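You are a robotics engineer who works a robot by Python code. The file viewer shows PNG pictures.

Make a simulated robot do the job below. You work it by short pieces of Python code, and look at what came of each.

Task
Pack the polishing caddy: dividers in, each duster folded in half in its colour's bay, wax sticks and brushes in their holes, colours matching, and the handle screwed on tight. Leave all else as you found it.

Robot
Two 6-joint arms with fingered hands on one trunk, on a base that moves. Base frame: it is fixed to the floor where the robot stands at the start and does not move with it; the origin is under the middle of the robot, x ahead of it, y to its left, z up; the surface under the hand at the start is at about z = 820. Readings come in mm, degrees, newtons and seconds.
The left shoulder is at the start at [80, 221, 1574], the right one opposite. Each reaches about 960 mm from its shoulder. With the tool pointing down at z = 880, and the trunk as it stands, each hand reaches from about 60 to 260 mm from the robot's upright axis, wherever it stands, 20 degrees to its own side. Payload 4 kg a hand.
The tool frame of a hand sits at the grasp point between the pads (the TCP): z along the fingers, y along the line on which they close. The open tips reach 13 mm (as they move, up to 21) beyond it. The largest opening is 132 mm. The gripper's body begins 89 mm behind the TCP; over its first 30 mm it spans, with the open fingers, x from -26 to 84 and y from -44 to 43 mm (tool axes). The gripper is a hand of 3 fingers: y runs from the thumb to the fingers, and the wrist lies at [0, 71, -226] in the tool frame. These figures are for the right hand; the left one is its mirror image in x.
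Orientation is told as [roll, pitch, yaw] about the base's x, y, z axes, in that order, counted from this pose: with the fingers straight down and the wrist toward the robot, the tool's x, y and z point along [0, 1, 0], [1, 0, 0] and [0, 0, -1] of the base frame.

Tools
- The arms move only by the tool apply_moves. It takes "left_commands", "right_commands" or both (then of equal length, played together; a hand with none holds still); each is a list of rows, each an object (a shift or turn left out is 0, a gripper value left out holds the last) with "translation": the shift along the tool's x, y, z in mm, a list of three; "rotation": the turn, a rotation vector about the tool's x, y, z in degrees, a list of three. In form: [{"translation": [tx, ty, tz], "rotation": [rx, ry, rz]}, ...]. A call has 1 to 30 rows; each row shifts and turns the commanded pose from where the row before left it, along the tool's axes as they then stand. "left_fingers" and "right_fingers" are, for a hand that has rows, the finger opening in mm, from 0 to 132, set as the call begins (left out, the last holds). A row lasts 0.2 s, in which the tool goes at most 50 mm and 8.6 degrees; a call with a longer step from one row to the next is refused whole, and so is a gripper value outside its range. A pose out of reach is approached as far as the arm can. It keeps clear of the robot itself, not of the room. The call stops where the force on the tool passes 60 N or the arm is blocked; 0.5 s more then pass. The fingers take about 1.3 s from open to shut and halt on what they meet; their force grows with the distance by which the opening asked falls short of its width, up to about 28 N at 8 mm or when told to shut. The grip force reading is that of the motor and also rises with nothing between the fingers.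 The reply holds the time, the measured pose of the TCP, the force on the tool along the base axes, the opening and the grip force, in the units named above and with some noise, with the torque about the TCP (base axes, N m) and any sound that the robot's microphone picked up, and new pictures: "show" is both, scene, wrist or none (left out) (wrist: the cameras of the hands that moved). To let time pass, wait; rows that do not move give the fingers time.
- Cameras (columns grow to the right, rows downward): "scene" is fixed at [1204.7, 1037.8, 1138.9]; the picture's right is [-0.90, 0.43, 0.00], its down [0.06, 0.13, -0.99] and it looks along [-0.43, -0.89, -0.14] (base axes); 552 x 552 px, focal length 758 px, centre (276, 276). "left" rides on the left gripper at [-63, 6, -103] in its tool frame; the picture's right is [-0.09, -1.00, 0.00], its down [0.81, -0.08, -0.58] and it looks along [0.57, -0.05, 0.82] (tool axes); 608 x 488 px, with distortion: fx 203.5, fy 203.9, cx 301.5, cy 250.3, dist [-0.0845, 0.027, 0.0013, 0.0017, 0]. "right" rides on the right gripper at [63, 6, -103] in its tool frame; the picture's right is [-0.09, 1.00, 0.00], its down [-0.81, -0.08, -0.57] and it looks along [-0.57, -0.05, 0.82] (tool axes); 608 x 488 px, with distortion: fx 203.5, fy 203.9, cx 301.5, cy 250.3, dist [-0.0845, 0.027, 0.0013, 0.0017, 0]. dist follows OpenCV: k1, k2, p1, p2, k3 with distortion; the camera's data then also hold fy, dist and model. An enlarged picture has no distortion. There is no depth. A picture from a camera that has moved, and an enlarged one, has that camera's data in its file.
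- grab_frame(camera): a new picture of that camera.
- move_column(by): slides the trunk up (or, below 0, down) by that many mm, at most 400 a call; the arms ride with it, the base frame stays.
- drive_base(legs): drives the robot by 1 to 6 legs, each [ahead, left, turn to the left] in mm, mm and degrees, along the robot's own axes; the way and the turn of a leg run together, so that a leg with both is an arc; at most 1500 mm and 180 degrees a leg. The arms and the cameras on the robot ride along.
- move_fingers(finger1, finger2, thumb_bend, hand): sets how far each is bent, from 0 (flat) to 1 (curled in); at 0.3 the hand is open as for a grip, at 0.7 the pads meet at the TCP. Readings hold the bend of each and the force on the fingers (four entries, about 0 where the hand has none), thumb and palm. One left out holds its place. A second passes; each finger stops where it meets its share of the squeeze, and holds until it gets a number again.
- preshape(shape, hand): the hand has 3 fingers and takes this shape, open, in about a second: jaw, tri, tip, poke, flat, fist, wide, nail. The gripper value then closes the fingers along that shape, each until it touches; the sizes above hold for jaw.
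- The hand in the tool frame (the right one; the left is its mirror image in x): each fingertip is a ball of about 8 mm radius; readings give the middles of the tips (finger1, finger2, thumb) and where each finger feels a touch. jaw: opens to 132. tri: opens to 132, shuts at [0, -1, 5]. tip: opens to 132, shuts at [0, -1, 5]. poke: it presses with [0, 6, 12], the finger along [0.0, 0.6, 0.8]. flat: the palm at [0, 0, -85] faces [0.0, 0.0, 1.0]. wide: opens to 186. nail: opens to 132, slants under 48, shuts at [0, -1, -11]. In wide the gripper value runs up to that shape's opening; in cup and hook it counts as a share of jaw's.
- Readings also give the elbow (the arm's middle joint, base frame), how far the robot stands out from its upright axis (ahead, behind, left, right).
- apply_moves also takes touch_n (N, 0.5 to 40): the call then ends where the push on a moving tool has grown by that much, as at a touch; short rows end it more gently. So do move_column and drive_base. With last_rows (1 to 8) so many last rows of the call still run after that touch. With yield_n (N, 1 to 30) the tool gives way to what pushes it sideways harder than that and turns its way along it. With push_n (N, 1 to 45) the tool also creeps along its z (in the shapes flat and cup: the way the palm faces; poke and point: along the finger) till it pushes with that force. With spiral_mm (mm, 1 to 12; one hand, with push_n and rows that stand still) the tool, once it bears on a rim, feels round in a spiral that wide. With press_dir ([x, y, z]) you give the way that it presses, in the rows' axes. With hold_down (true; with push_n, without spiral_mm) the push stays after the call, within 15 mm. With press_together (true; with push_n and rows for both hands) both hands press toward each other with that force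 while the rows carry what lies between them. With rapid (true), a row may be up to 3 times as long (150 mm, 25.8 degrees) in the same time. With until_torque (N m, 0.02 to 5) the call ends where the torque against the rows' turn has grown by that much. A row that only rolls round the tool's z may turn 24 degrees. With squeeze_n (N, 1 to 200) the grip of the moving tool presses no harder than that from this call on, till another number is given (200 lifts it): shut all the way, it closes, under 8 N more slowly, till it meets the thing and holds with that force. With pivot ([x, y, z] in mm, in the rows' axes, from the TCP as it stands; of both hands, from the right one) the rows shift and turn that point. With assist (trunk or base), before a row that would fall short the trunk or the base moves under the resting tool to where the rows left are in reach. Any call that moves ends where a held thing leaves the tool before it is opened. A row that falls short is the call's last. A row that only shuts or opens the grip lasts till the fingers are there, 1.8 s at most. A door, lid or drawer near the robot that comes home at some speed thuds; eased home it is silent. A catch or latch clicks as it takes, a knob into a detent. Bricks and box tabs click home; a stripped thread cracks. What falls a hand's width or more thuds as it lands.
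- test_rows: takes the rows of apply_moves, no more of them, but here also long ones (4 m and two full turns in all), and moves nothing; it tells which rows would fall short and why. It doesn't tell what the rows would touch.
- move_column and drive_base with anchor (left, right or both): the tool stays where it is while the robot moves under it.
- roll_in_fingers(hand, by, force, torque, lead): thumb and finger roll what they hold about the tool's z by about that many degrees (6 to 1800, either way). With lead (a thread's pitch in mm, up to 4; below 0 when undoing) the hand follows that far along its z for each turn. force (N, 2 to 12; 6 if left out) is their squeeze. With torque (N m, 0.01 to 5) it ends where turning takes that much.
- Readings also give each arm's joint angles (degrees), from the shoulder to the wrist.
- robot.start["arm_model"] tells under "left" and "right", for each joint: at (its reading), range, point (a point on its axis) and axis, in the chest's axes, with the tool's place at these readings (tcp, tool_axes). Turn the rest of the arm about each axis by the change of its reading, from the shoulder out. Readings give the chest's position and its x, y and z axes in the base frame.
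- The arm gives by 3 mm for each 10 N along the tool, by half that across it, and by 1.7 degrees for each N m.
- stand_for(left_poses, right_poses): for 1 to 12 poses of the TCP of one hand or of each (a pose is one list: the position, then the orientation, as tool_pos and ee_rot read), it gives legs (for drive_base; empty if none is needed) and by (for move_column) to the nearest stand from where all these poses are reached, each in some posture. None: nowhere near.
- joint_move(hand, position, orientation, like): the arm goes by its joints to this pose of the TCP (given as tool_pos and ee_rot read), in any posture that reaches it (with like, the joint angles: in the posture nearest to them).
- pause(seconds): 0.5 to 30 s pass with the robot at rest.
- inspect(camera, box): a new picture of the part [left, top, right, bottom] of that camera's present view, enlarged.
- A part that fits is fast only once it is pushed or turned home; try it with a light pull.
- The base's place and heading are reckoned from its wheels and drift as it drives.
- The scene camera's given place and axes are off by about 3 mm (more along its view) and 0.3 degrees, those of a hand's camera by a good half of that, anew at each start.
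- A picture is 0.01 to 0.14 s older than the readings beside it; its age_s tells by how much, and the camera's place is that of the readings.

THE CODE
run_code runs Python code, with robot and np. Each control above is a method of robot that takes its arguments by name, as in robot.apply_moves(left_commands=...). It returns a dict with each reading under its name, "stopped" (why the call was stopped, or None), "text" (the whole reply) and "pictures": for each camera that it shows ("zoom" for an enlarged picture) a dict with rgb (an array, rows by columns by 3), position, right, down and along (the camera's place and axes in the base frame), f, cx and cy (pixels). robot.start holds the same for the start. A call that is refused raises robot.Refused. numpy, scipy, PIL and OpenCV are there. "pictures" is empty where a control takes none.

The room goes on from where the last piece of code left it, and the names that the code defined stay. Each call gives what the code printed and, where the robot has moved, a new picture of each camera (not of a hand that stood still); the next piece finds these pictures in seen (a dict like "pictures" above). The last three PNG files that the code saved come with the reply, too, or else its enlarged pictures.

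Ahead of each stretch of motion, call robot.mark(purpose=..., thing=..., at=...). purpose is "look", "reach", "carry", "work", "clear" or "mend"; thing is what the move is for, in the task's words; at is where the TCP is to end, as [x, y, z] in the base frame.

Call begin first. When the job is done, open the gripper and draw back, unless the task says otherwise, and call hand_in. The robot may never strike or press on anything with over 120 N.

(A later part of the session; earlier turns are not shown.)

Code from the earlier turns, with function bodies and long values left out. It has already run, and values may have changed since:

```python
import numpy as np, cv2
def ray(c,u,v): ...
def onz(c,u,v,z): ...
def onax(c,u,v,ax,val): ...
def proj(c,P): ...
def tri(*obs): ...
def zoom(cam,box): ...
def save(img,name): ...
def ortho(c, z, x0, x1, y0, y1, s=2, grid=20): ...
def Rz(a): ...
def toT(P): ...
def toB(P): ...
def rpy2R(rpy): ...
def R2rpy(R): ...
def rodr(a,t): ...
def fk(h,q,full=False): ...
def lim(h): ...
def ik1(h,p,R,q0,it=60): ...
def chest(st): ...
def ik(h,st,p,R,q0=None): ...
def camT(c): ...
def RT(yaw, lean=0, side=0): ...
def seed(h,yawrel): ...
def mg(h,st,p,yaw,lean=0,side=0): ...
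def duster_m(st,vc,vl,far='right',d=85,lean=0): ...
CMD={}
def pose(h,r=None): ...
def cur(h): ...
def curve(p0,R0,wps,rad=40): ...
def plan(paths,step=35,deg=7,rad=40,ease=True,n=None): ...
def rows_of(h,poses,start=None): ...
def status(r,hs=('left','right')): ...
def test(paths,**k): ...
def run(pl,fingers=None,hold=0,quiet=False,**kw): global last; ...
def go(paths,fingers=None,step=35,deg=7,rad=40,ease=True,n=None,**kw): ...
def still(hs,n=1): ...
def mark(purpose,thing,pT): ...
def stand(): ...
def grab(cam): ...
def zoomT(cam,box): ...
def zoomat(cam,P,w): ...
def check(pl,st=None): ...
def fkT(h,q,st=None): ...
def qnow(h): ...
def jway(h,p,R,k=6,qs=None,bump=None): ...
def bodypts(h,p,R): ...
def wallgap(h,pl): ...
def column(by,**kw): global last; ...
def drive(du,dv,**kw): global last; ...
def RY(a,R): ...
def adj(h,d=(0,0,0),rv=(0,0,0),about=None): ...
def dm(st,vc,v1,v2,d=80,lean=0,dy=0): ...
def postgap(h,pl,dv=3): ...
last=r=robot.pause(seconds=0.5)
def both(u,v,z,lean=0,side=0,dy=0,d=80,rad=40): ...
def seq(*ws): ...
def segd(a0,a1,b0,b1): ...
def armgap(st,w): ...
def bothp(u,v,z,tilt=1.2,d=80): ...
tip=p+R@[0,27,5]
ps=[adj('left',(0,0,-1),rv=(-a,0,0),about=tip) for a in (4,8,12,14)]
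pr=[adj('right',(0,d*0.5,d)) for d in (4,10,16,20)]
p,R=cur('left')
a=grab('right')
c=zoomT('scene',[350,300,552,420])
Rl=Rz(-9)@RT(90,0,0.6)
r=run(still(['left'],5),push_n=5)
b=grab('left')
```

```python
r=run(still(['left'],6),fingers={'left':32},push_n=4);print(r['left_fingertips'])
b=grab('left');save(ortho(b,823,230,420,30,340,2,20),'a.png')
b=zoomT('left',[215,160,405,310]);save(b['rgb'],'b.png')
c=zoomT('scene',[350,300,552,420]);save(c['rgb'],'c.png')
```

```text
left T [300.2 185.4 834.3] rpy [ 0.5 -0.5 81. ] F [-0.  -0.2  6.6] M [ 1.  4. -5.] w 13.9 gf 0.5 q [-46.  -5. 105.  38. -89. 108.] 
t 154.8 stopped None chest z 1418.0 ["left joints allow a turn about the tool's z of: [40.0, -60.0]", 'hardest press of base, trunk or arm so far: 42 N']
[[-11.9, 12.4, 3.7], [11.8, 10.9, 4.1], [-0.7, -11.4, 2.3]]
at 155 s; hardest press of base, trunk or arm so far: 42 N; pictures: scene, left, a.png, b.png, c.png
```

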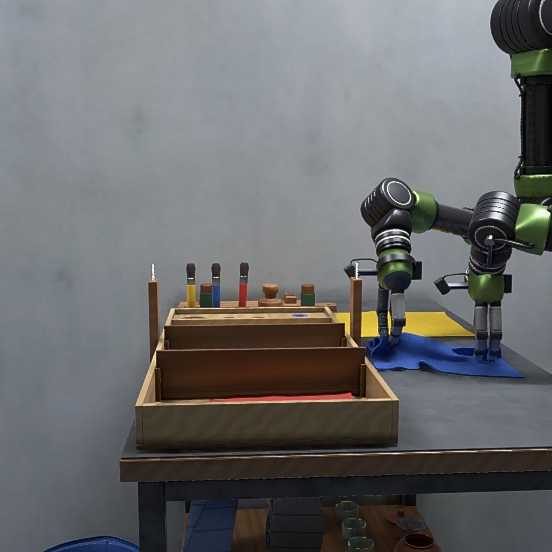

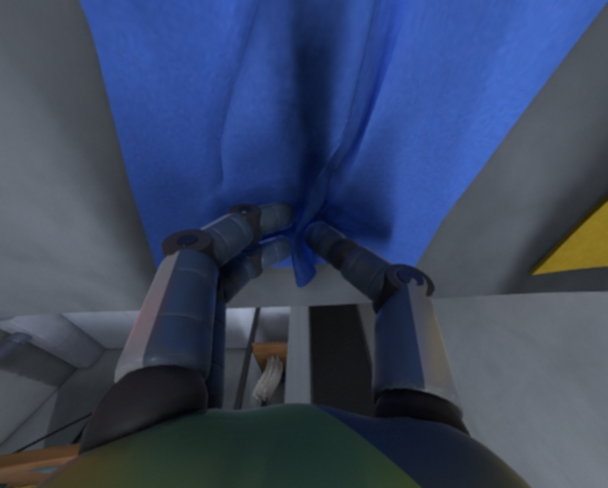

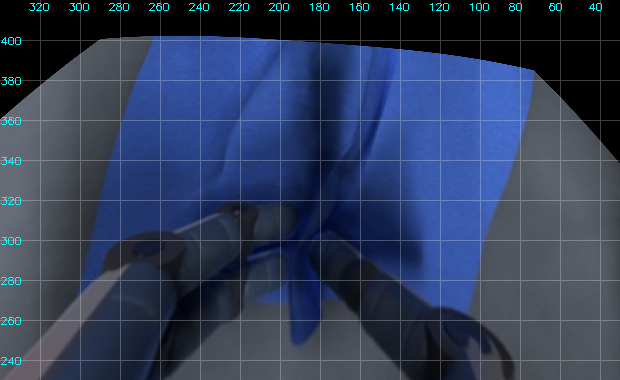

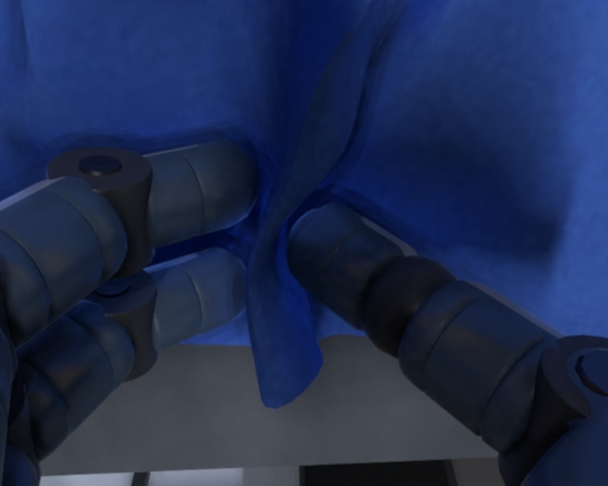

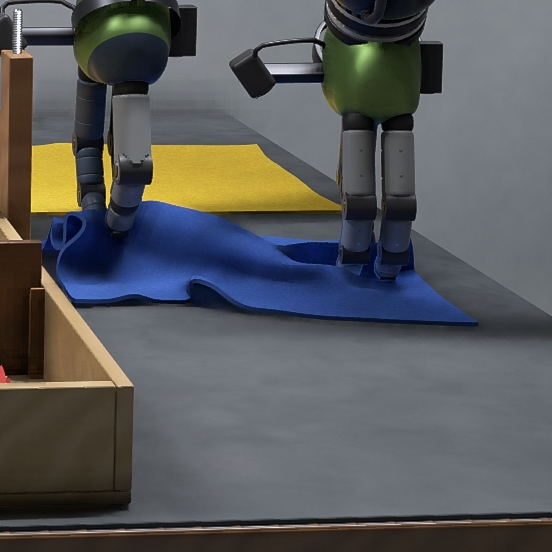

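```python
r=run(still(['left'],5),fingers={'left':0},push_n=2);print(r['left_fingertips'])
CMD.clear()
def pinchoff(h):
    t=np.array(last[h+'_fingertips']);return np.array([0,((t[0,1]+t[1,1])/2+t[2,1])/2,5.])
OFF={h:pinchoff(h) for h in('right','left')}
pp={h:cur(h)[0]+cur(h)[1]@OFF[h] for h in OFF};D=np.linalg.norm(pp['right']-pp['left'])/2;print(OFF,pp,D)
mark('carry','blue duster',[763,335,865])
P=seq(both(372,172,890,d=D),both(366,205,992,5,0,4,d=D))
pl=plan(P,step=22);check(pl);print(postgap('right',pl))
t=robot.test_rows(**{h+'_commands':rows_of(h,p) for h,p in pl.items()})['text'];print(t)
if 'every row is in reach' in t:
    r=run(pl)
    c=zoomT('scene',[340,230,540,430]);save(c['rgb'],'c.png')
```

```text
left T [300.4 185.4 833.8] rpy [ 0.5 -0.6 81. ] F [0.8 1.5 3.7] M [ 6. -2.  0.] w 9.9 gf 27.9 q [-46.  -5. 105.  38. -89. 108.] 
t 156.4 stopped None chest z 1418.0 ["left joints allow a turn about the tool's z of: [40.0, -60.0]", 'hardest press of base, trunk or arm so far: 42 N']
[[-12.3, 7.5, 3.3], [12.5, 8.2, 3.4], [-0.2, -7.2, 1.8]]
{'right': array([0. , 0.5, 5. ]), 'left': array([0. , 0.3, 5. ])} {'right': array([449.8, 154.3, 848.6]), 'left': array([300.4, 185.8, 828.8])} 76.95966856087774
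right [27, 26, 25, 23, 22, 22, 19, 17, 15, 14] q end [ -9.  -5. 133.  30. -98. 135.]
left [27, 27, 26, 25, 24, 22, 19, 17, 15, 13] q end [ -46.   -6.  134.   34. -100.  130.]
[43, 39, 34, 29, 29, 37, 37, 40, 45, 47]
every row is in reach
left fingertips at the last pose, as now bent (base frame): [[358.0, 88.0, 994.0], [335.0, 96.0, 992.0], [342.0, 78.0, 995.0]]
right fingertips at the last pose, as now bent (base frame): [[495.0, 15.0, 995.0], [474.0, 26.0, 994.0], [490.0, 33.0, 997.0]]
right T [442.3 205.2 997.7] rpy [  4.8   0.7 -93.9] F [0.8 0.5 0.1] M [-1. -3.  0.] w 10.2 gf 28.2 q [ -8.  -5. 133.  30. -98. 135.]  err [-0.3 -0.4  0.7] [0.4 0.2 0.1]
left T [288.4 205.8 995.1] rpy [-4.8  0.6 93.8] F [ 0.5  0.7 -0.1] M [ 1.  1. -5.] w 9.6 gf 27.9 q [ -45.   -6.  134.   34. -100.  130.]  err [-0.2  1.2 -1.9] [-0.3  0.2 -0.2]
t 158.9 stopped None chest z 1418.0 ["left joints allow a turn about the tool's z of: [20.0, -40.0]", "right joints allow a turn about the tool's z of: [40.0, -30.0]", 'hardest press of base, trunk or arm so far: 42 N']
at 159 s; hardest press of base, trunk or arm so far: 42 N; pictures: scene, right, left, c.png
```

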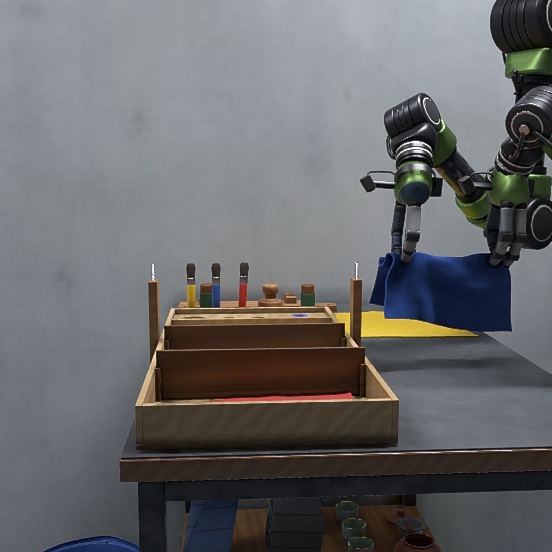

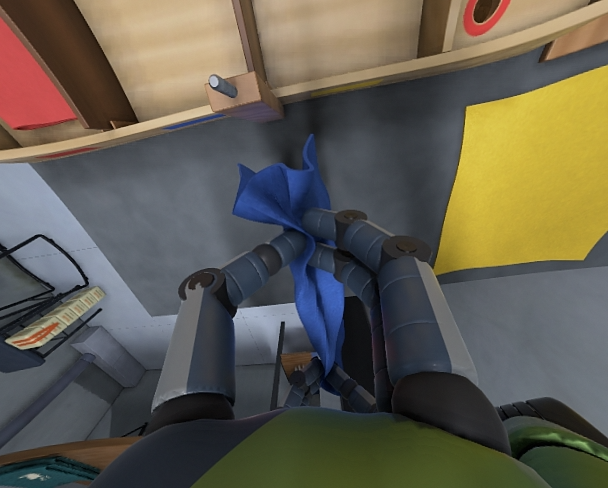

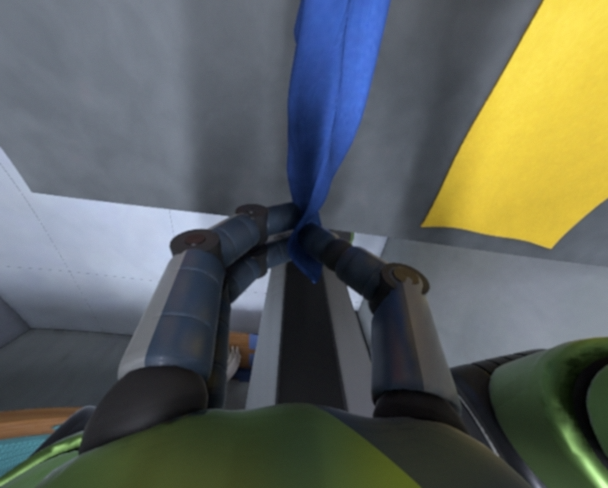

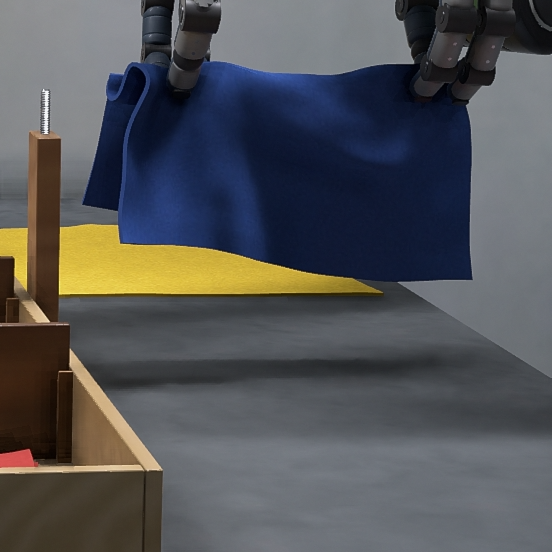

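```python
P=seq(both(372,315,998,6,0,4,d=D,rad=45),both(671,312,998,8,0,6,d=D,rad=45),both(671,262,955,8,0,6,d=D))
pl=plan(P,step=30);check(pl);print(postgap('right',pl),postgap('left',pl))
t=robot.test_rows(**{h+'_commands':rows_of(h,p) for h,p in pl.items()})['text'];print(t)
if 'every row is in reach' in t: r=run(pl)
```

```text
right [15, 17, 20, 22, 23, 24, 24, 25, 26, 27, 28, 30, 32, 34, 36, 36, 36] q end [  1.  35.  69.  33. -79. 115.]
left [13, 12, 9, 6, 4, 4, 5, 6, 7, 9, 10, 12, 14, 17, 21, 24, 25] q end [-28.  31.  76.  38. -90. 105.]
[44, 42, 48, 58, 57, 47, 43, 48, 59, 76, 96, 119, 119, 92, 68, 59, 55] [178, 179, 183, 187, 178, 153, 128, 104, 81, 61, 47, 41, 44, 45, 31, 16, 11]
every row is in reach
left fingertips at the last pose, as now bent (base frame): [[662.0, 28.0, 959.0], [639.0, 34.0, 956.0], [646.0, 17.0, 960.0]]
right fingertips at the last pose, as now bent (base frame): [[798.0, -46.0, 959.0], [778.0, -34.0, 957.0], [794.0, -28.0, 961.0]]
right T [748.4 261.2 959.5] rpy [  7.9   1.1 -96.1] F [-1.1 -0.7 -0.3] M [2. 2. 0.] w 9.7 gf 27.5 q [  1.  35.  71.  33. -80. 115.]  err [ 1.1 -1.3 -0.5] [ 0.3  0.  -0.2]
left T [592.1 261.5 959.2] rpy [-8.1  0.8 95.7] F [ 0.1 -0.4 -0.7] M [0. 0. 0.] w 9.5 gf 28.0 q [-28.  30.  78.  38. -90. 105.]  err [-1.3 -0.2 -0.8] [ 0.  -0.1 -0.2]
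t 164.4 stopped None chest z 1418.6 ["left joints allow a turn about the tool's z of: [50.0, -60.0]", "right joints allow a turn about the tool's z of: [50.0, -90.0]", 'hardest press of base, trunk or arm so far: 42 N']
at 164 s; hardest press of base, trunk or arm so far: 42 N; pictures: scene, right, left
```

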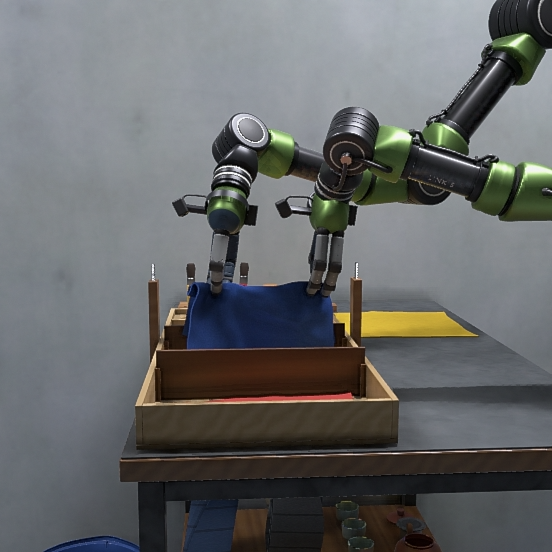

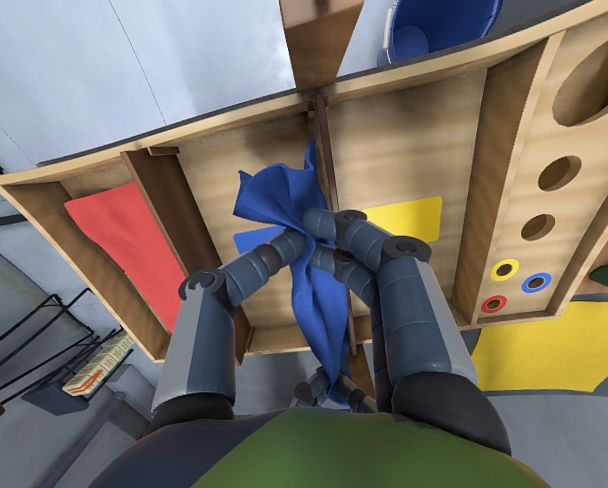

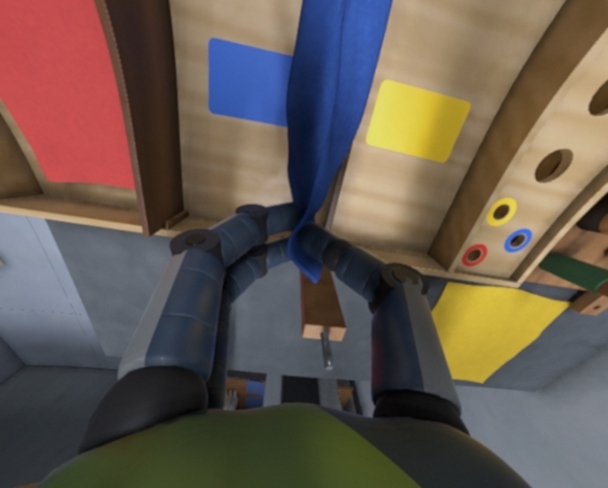

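```python
a=zoomT('right',[220,110,400,260]);b=zoomT('right',[260,260,400,410]);c=zoomT('scene',[160,240,370,400])
```

```text
at 165 s; hardest press of base, trunk or arm so far: 42 N; pictures: 288_zoom.png, 289_zoom.png, 290_zoom.png
```

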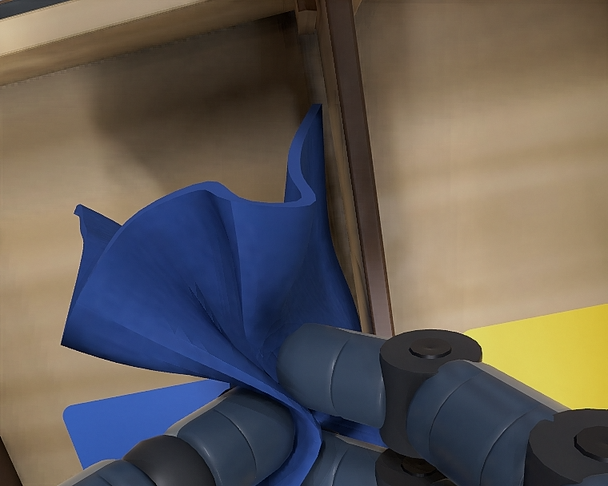

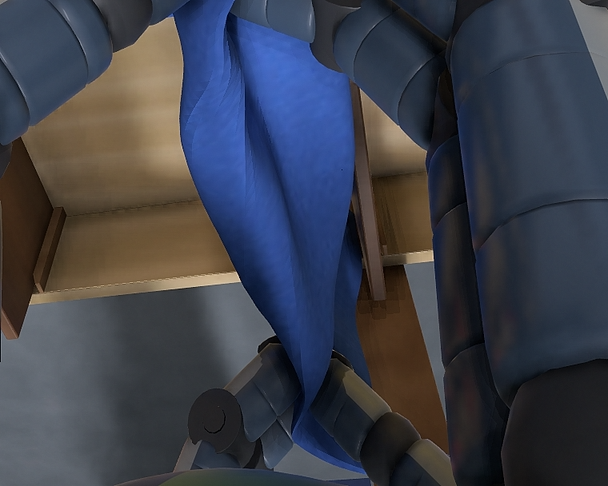

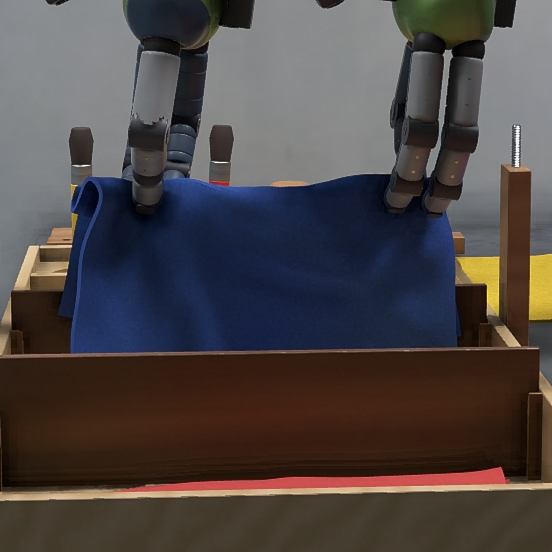

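```python
mark('work','blue duster',[750,340,866])
P=seq(both(673,247,938,8,0,6,d=D,rad=6),both(673,251,926,8,0,6,d=D,rad=8),both(673,273,917,8,-1,5,d=D),both(673,296,899,8,-3,4,d=D),both(673,319,878,8,-4,3,d=D),both(673,338,862,8,-4,3,d=D))
pl=plan(P,step=9);check(pl);print(postgap('right',pl),postgap('left',pl))
t=robot.test_rows(**{h+'_commands':rows_of(h,p) for h,p in pl.items()})['text'];print(t)
if 'every row is in reach' in t:
    r=run(pl)
    a=grab('right');b=grab('left')
    save(np.hstack([ortho(a,828,520,850,215,415,2,20),ortho(b,828,520,850,215,415,2,20)]),'a.png')
```

```text
right [36, 36, 37, 38, 39, 40, 41, 42, 43, 45, 46, 48, 45, 42, 39, 35, 32, 30] q end [ -7.  47.  32.  32. -57. 106.]
left [26, 27, 28, 29, 30, 29, 29, 29, 29, 29, 29, 29, 29, 29, 30, 30, 30, 30] q end [-19.  30.  61.  45. -85.  86.]
[54, 50, 43, 36, 32, 31, 33, 35, 37, 41, 46, 51, 56, 63, 69, 75, 79, 81] [10, 8, 6, 6, 8, 11, 15, 20, 25, 30, 35, 39, 44, 50, 56, 62, 67, 69]
every row is in reach
left fingertips at the last pose, as now bent (base frame): [[693.0, 97.0, 865.0], [670.0, 105.0, 862.0], [676.0, 87.0, 868.0]]
right fingertips at the last pose, as now bent (base frame): [[829.0, 25.0, 867.0], [808.0, 36.0, 864.0], [824.0, 43.0, 867.0]]
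right T [748.7 339.3 868. ] rpy [  8.1  -3.1 -93.1] F [ 0.4 -0.3 -0.6] M [-1. -1. -2.] w 9.6 gf 27.9 q [ -6.  45.  37.  32. -59. 107.]  err [-0.6  0.4  1.1] [ 0.5  0.1 -0.1]
left T [595.8 338.8 866.4] rpy [-7.8  4.3 92.7] F [0.2 0.3 0.1] M [-1. -1.  2.] w 9.5 gf 28.1 q [-19.  30.  62.  44. -85.  86.]  err [ 0.5  0.8 -0.6] [ 0.1 -0.  -0.3]
t 169.6 stopped None chest z 1418.6 ["left joints allow a turn about the tool's z of: [110.0, -70.0]", "right joints allow a turn about the tool's z of: [40.0, -10.0]", 'hardest press of base, trunk or arm so far: 42 N']
at 170 s; hardest press of base, trunk or arm so far: 42 N; pictures: scene, right, left, a.png
```

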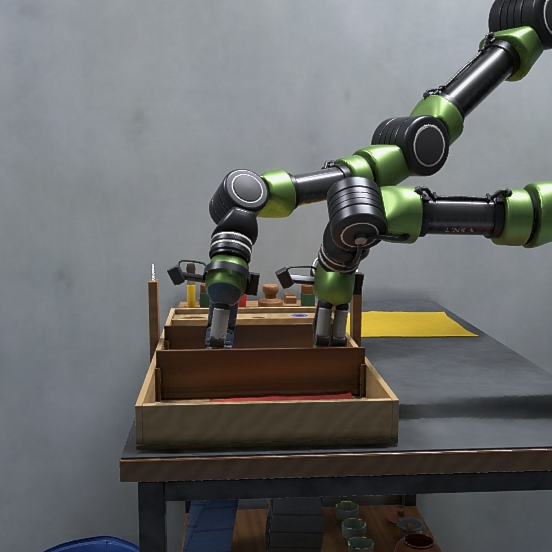

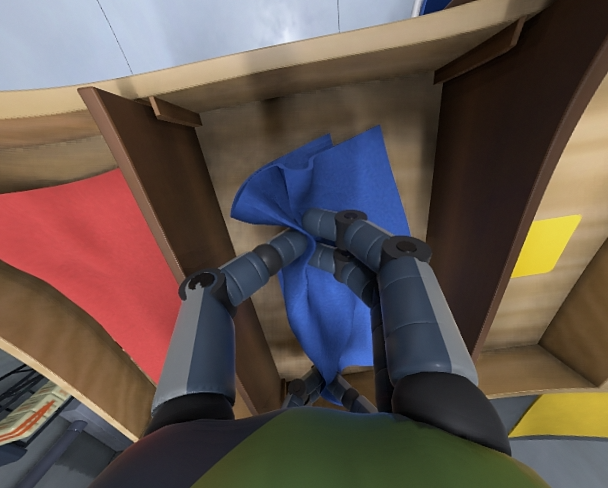

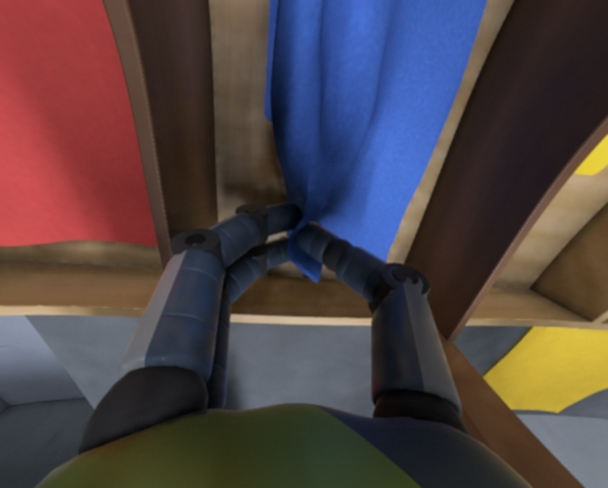

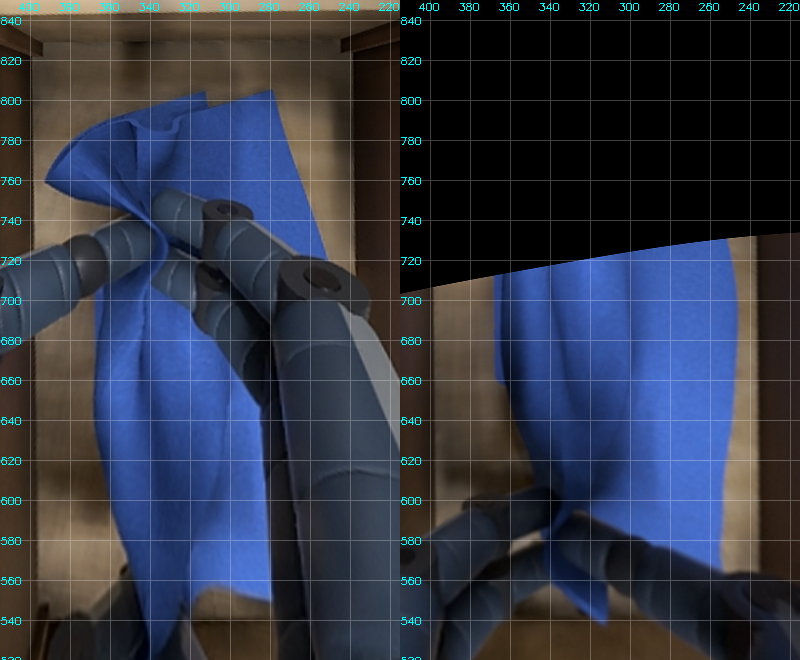

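```python
def both2(u,v,z,dvr=0,**k):
    w=both(u,v,z,**k);w['right']=(w['right'][0]+[0,dvr,0],)+w['right'][1:];return w
mark('mend','blue duster',[750,325,866])
P=seq(both2(673,295,935,lean=8,dy=5,d=D),both2(674,255,1013,lean=8,dy=6,d=D,rad=25),both2(674,192,1013,lean=8,dy=6,d=D,rad=15),both2(674,192,968,lean=8,dy=6,d=D))
pl=plan(P,step=20);check(pl);print(postgap('right',pl),postgap('left',pl))
t=robot.test_rows(**{h+'_commands':rows_of(h,p) for h,p in pl.items()})['text'];print(t)
if 'every row is in reach' in t: r=run(pl)
```

```text
right [34, 40, 47, 45, 42, 39, 37, 34, 31, 29, 27, 25, 25, 27, 28, 29] q end [  8.  32.  76.  35. -86. 112.]
left [30, 29, 28, 27, 26, 24, 23, 22, 21, 21, 21, 23, 25, 27, 28, 29] q end [-35.  34.  74.  36. -86. 111.]
[78, 69, 61, 55, 55, 59, 61, 61, 61, 58, 57, 59, 62, 62, 58, 56] [65, 57, 50, 42, 35, 28, 25, 26, 31, 31, 30, 32, 37, 29, 22, 20]
every row is in reach
left fingertips at the last pose, as now bent (base frame): [[638.0, -38.0, 972.0], [616.0, -32.0, 968.0], [623.0, -49.0, 973.0]]
right fingertips at the last pose, as now bent (base frame): [[775.0, -112.0, 972.0], [754.0, -100.0, 969.0], [770.0, -94.0, 973.0]]
right T [751.8 192.  974.6] rpy [  7.8   1.2 -96.2] F [-0.5  0.5  0.5] M [1. 3. 1.] w 9.6 gf 27.7 q [  8.  32.  77.  36. -86. 113.]  err [ 1.5 -0.6  1.6] [ 0.4  0.1 -0.3]
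left T [596.1 190.7 973.1] rpy [-8.2  0.8 95.8] F [0.1 0.5 1. ] M [-3. -0. -1.] w 9.5 gf 28.6 q [-35.  33.  75.  36. -86. 111.]  err [-0.3 -0.9  0.1] [ 0.1 -0.2 -0.1]
t 173.9 stopped None chest z 1418.9 ["left joints allow a turn about the tool's z of: [60.0, -60.0]", "right joints allow a turn about the tool's z of: [50.0, -50.0]", 'hardest press of base, trunk or arm so far: 42 N']
at 174 s; hardest press of base, trunk or arm so far: 42 N; pictures: scene, right, left
```

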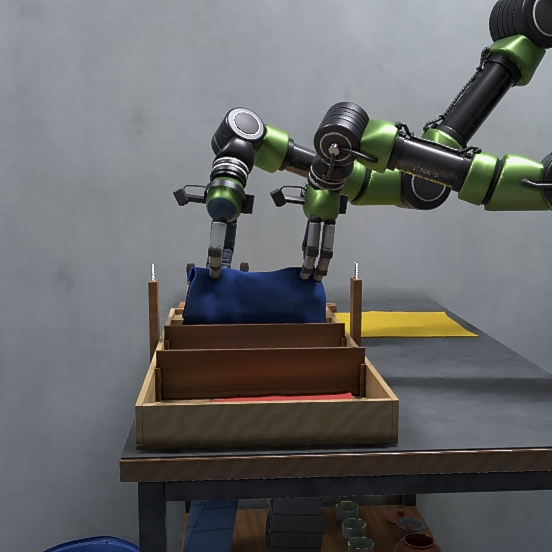

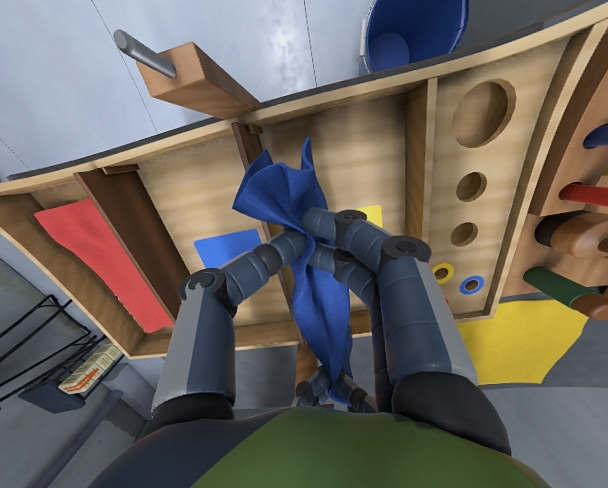

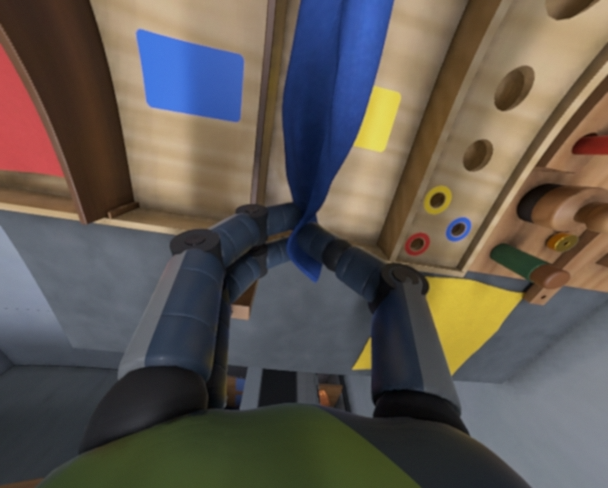

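```python
mark('work','blue duster',[750,330,866])
P=seq(both2(674,236,940,lean=8,dy=6,d=D,rad=15),both2(674,290,903,-4,lean=8,side=-3,dy=4,d=D),both2(674,325,880,-8,lean=8,side=-4,dy=3,d=D),both2(674,342,866,-10,lean=8,side=-4,dy=3,d=D))
pl=plan(P,step=11);check(pl);print(postgap('right',pl),postgap('left',pl))
t=robot.test_rows(**{h+'_commands':rows_of(h,p) for h,p in pl.items()})['text'];print(t)
if 'every row is in reach' in t:
    r=run(pl)
    a=grab('right');b=grab('left')
    save(np.hstack([ortho(a,828,520,850,215,415,2,20),ortho(b,828,520,850,215,415,2,20)]),'a.png')
```

```text
right [30, 31, 32, 33, 35, 36, 37, 39, 40, 41, 43, 44, 46, 47, 45, 42, 38, 35, 33] q end [ -6.  46.  35.  32. -59. 106.]
left [29, 29, 29, 29, 29, 29, 29, 29, 29, 29, 29, 29, 29, 29, 29, 29, 29, 29, 29] q end [-18.  31.  61.  45. -86.  86.]
[55, 52, 49, 47, 46, 40, 36, 33, 31, 32, 34, 38, 42, 48, 55, 62, 68, 73, 75] [18, 13, 9, 6, 4, 5, 7, 9, 13, 18, 24, 30, 36, 43, 50, 57, 65, 70, 73]
every row is in reach
left fingertips at the last pose, as now bent (base frame): [[695.0, 100.0, 869.0], [672.0, 108.0, 866.0], [678.0, 90.0, 872.0]]
right fingertips at the last pose, as now bent (base frame): [[828.0, 19.0, 871.0], [807.0, 30.0, 868.0], [823.0, 37.0, 871.0]]
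right T [750.9 331.2 871.9] rpy [  8.   -3.2 -93.4] F [ 0.4  0.3 -0.8] M [-1.  1.  3.] w 9.6 gf 28.0 q [ -6.  45.  39.  32. -60. 108.]  err [ 0.6 -1.7  1. ] [ 0.4  0.2 -0.4]
left T [597.2 342.8 872. ] rpy [-8.1  4.2 92.9] F [-0.5  1.3  0.3] M [0. 0. 0.] w 9.5 gf 27.5 q [-18.  30.  63.  44. -86.  86.]  err [0.8 0.8 1. ] [ 0.2 -0.3 -0.1]
t 179.8 stopped None chest z 1418.9 ["left joints allow a turn about the tool's z of: [120.0, -70.0]", "right joints allow a turn about the tool's z of: [40.0, -10.0]", 'hardest press of base, trunk or arm so far: 42 N']
at 180 s; hardest press of base, trunk or arm so far: 42 N; pictures: scene, right, left, a.png
```

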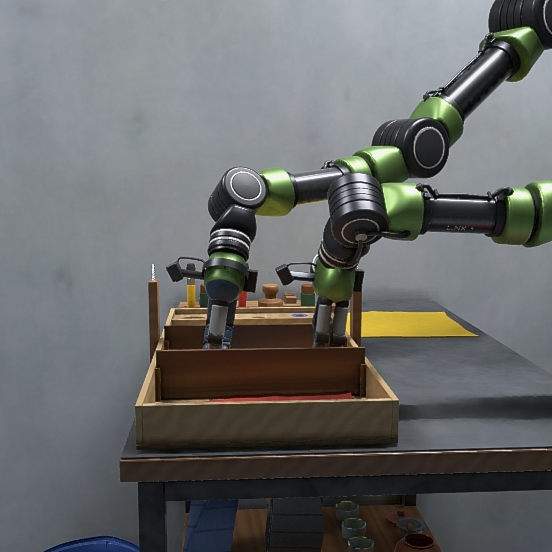

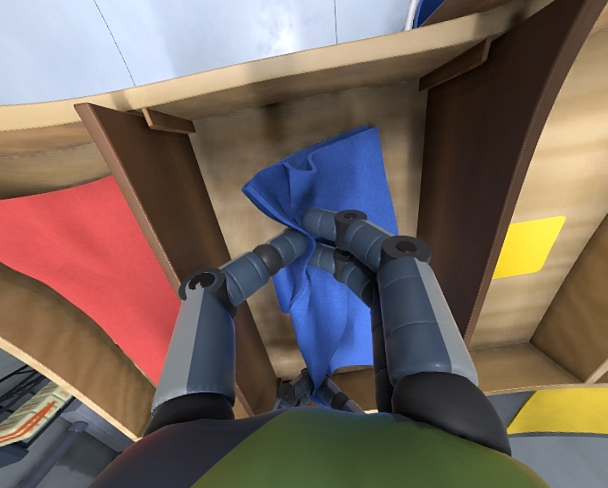

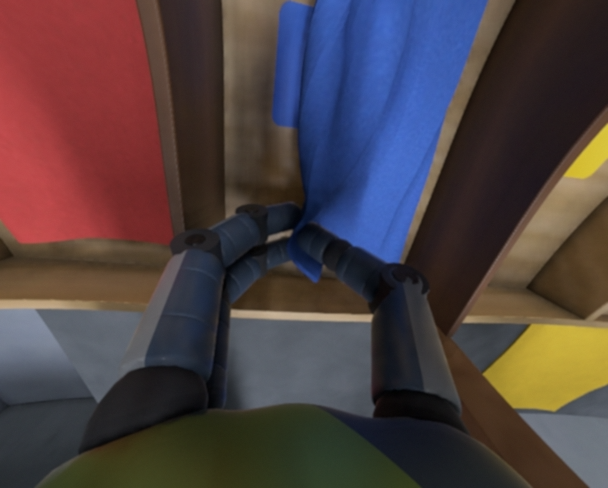

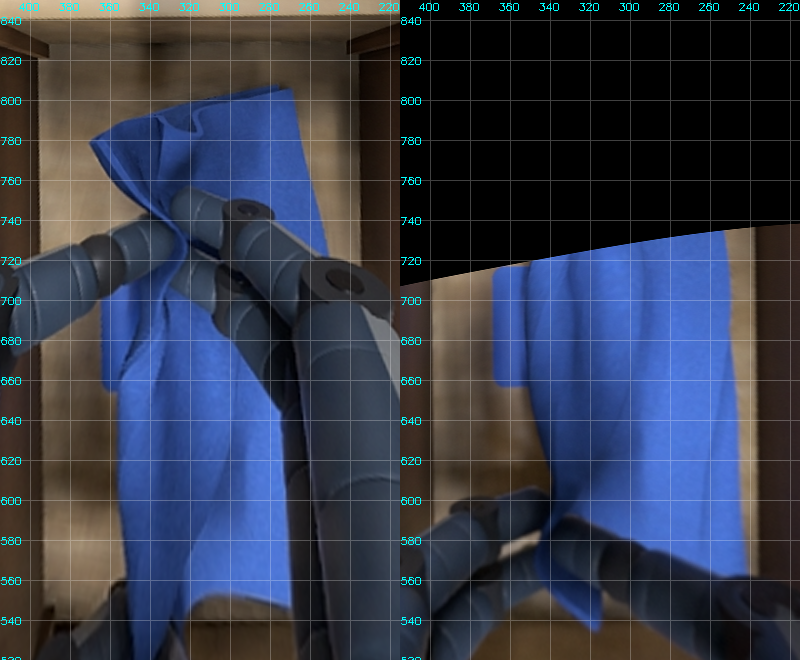

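```python
r=go(seq(both2(674,337,857,-6,lean=8,side=-4,dy=3,d=D)),step=5,ease=False,quiet=True)
mark('clear','blue duster',[748,335,930])
P=seq(both2(674,335,860,-4,lean=8,side=-2,dy=3,d=D,rad=3),both2(674,339,876,-4,lean=8,dy=3,d=D,rad=8),both2(676,338,928,0,lean=8,dy=4,d=80))
r=go(P,step=9,ease=False,fingers={'right':24,'left':24})
a=grab('right');b=grab('left')
save(np.hstack([ortho(a,830,520,850,215,415,2,20),ortho(b,830,520,850,215,415,2,20)]),'a.png')
```

```text
right T [755.5 337.8 933.2] rpy [  8.    0.5 -94.1] F [ 0.4 -1.2 -0.4] M [ 2.  2. -1.] w 26.0 gf 0.1 q [ -5.  42.  53.  32. -69. 113.]  err [ 0.2 -0.7  0.2] [-0.1 -0.  -0.1]
left T [595.5 338.1 933.4] rpy [-8.   0.4 93.5] F [-0.2 -0.1  0.7] M [ 0. -1. -3.] w 24.5 gf 0.1 q [-20.  30.  74.  40. -93.  95.]  err [0.1 0.5 0.4] [ 0.2 -0.  -0.5]
t 183.2 stopped None chest z 1418.9 ["left joints allow a turn about the tool's z of: [40.0, -70.0]", "right joints allow a turn about the tool's z of: [40.0, -40.0]", 'hardest press of base, trunk or arm so far: 42 N']
at 183 s; hardest press of base, trunk or arm so far: 42 N; pictures: scene, right, left, a.png
```

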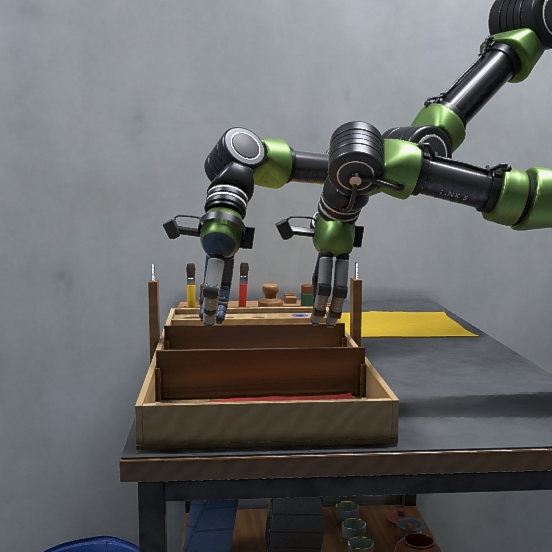

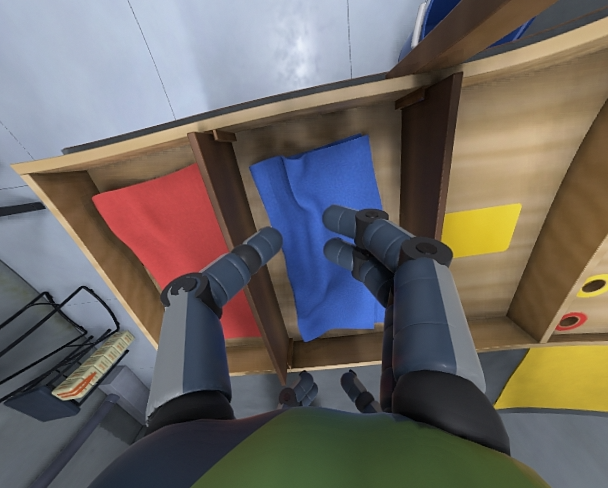

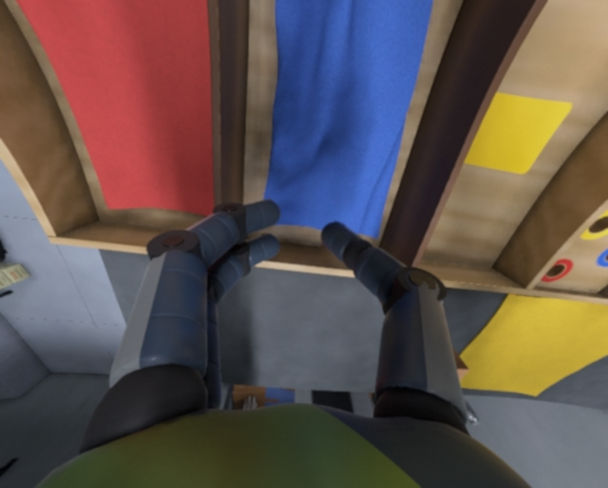

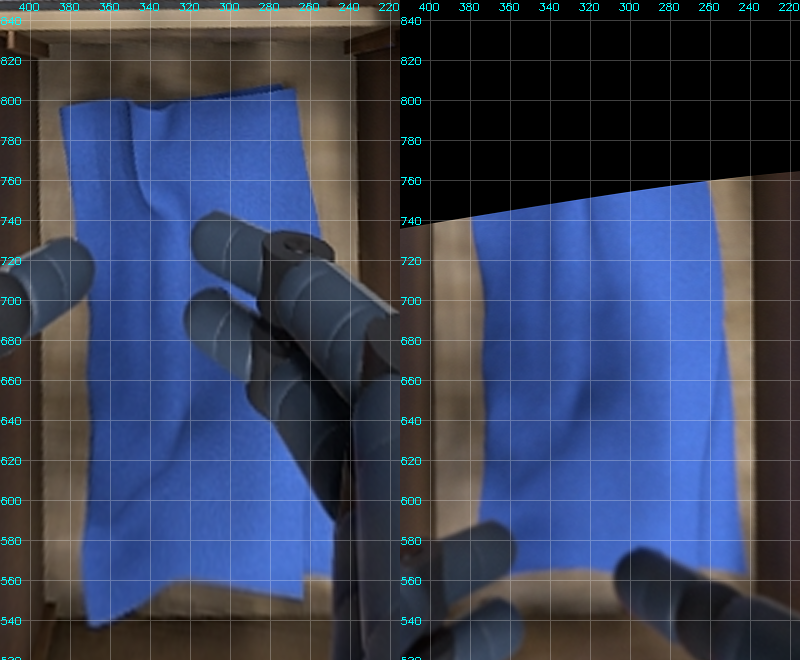

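```python
mark('work','blue duster',[588,298,842])
Rl=RT(93,0,0.6)
r=go({'left':[([590,320,880],Rl),([589,316,850],Rl)]},step=20,fingers={'left':8},quiet=True)
p,R=cur('left')
r=run({'left':[(p+[0,0,-d],R) for d in (2,4,5.5,7,8.5,10,11.5,13)]},touch_n=1.5)
b=zoomT('left',[150,120,480,340]);save(b['rgb'],'b.png')
```

```text
left T [588.8 316.  846.1] rpy [-0.3 -0.3 93. ] F [-0.5  0.5  2.4] M [-3.  2.  2.] w 8.0 gf 0.0 q [-23.  35.  51.  40. -84.  90.] 
t 186.3 stopped stopped in row 4 (left hand): the force on the tool changed by as much as was asked; the commanded pose now lies on the row's line, as far along as the tool got chest z 1418.9 ["left joints allow a turn about the tool's z of: [30.0, -70.0]", 'hardest press of base, trunk or arm so far: 42 N', "stopped in row 4 (left hand): the force on the tool changed by as much as was asked; the commanded pose now lies on the row's line, as far along as the tool got"]
at 186 s; hardest press of base, trunk or arm so far: 42 N; pictures: scene, left, b.png
```

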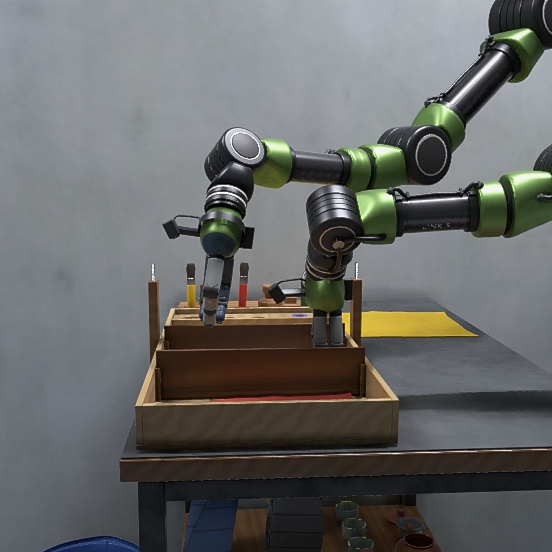

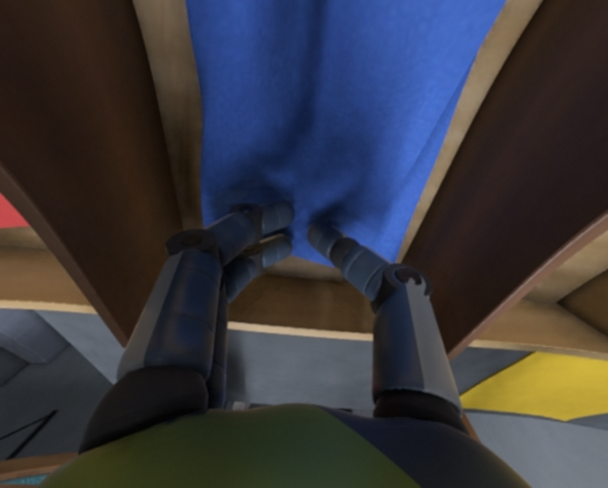

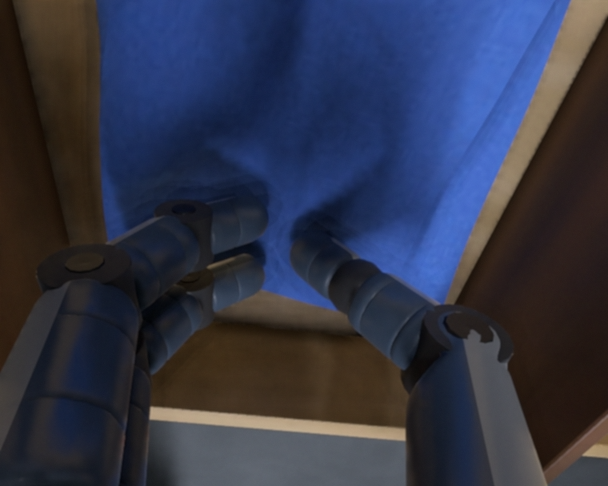

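```python
p,R=cur('left')
r=run({'left':[(p+[0,-d,0.3],R) for d in (2,5,8,11,14,15)]})
b=grab('left');save(ortho(b,830,540,720,215,415,3,20),'a.png')
```

```text
left T [588.5 300.7 847.5] rpy [-0.3 -0.4 93. ] F [0.2 0.6 0.9] M [ 2. -3.  1.] w 8.5 gf 0.0 q [-24.  35.  51.  40. -84.  92.]  err [-0.3 -0.3  1.1] [ 0.1  0.  -0. ]
t 187.9 stopped None chest z 1418.9 ["left joints allow a turn about the tool's z of: [30.0, -70.0]", 'hardest press of base, trunk or arm so far: 42 N']
at 188 s; hardest press of base, trunk or arm so far: 42 N; pictures: scene, left, a.png
```

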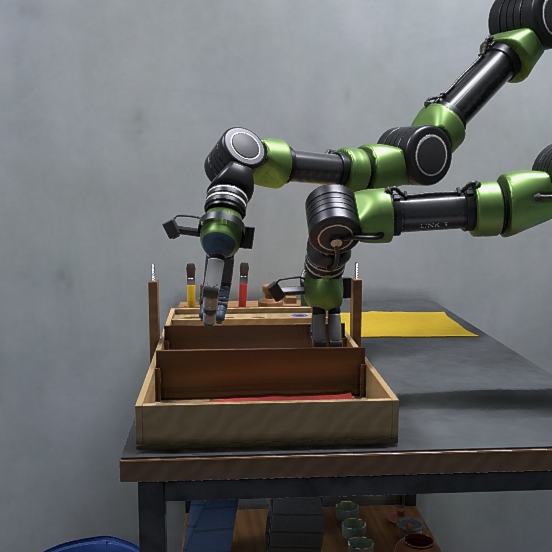

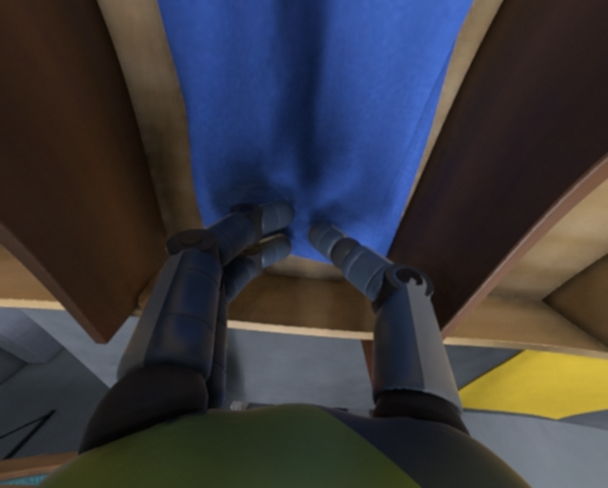

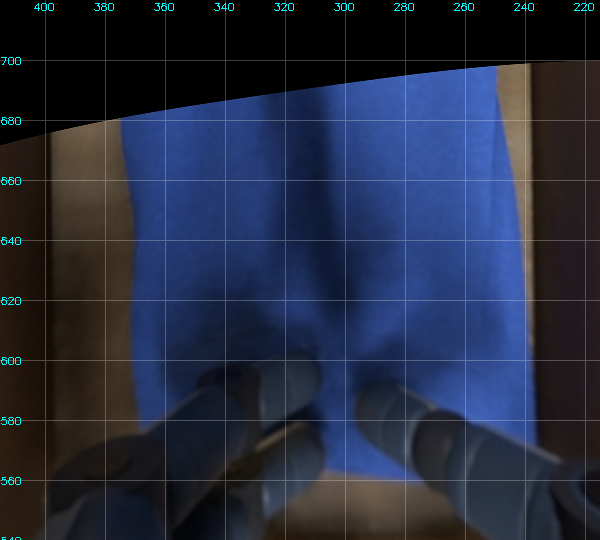

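```python
OFF={'right':np.array([0,0,5.]),'left':np.array([0,0,5.])}
mark('clear','blue duster',[600,320,965])
p,R=cur('left');w=both(677,325,960,8,0,4,d=78)
r=go({'left':[(p+[0,2,35],R,15),w['left']],'right':[(cur('right')[0]+[0,-3,10],None),w['right']]},step=25)
mark('reach','yellow duster',[451,-123,836])
r=drive(0,-205)
a=grab('right');b=grab('left')
save(np.hstack([ortho(a,871,520,850,-80,260,1.7,20),ortho(b,823,220,550,-290,50,1.7,20)]),'a.png')
```

```text
left T [598.6 324.6 966.3] rpy [-7.9  0.5 94. ] F [ 0.2 -0.1  0.2] M [-1. -0. -2.] w 8.8 gf 0.1 q [-22.  31.  77.  40. -96. 100.]  err [ 0.3 -0.4  1.3] [0.1 0.1 0. ]
right T [755.  324.2 965.7] rpy [  8.    0.5 -94.1] F [ 0.5 -0.7 -0.5] M [-1. -2. -1.] w 26.0 gf 0.0 q [ -4.  41.  60.  32. -75. 116.]  err [ 0.7 -0.8  0.7] [-0.1 -0.  -0.1]
t 189.9 stopped None chest z 1418.9 ["left joints allow a turn about the tool's z of: [30.0, -70.0]", "right joints allow a turn about the tool's z of: [50.0, -50.0]", 'hardest press of base, trunk or arm so far: 42 N']
left T [596.9 117.7 967.3] rpy [-7.8  0.4 94. ] F [-0.7 -0.1  0. ] M [1. 5. 0.] w 8.8 gf 0.1 q [-22.  31.  77.  40. -96. 100.] 
right T [753.8 118.1 965.9] rpy [  8.    0.6 -94.1] F [ 1.  -0.9 -0.3] M [ 4.  3. -1.] w 26.2 gf 0.0 q [ -4.  41.  60.  32. -75. 116.] 
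t 192.1 stopped None chest z 1419.0 ['hardest press of base, trunk or arm so far: 42 N']
[   4.8  -45.3   21.9 1419. ]
at 192 s; hardest press of base, trunk or arm so far: 42 N; pictures: scene, right, left, a.png
```

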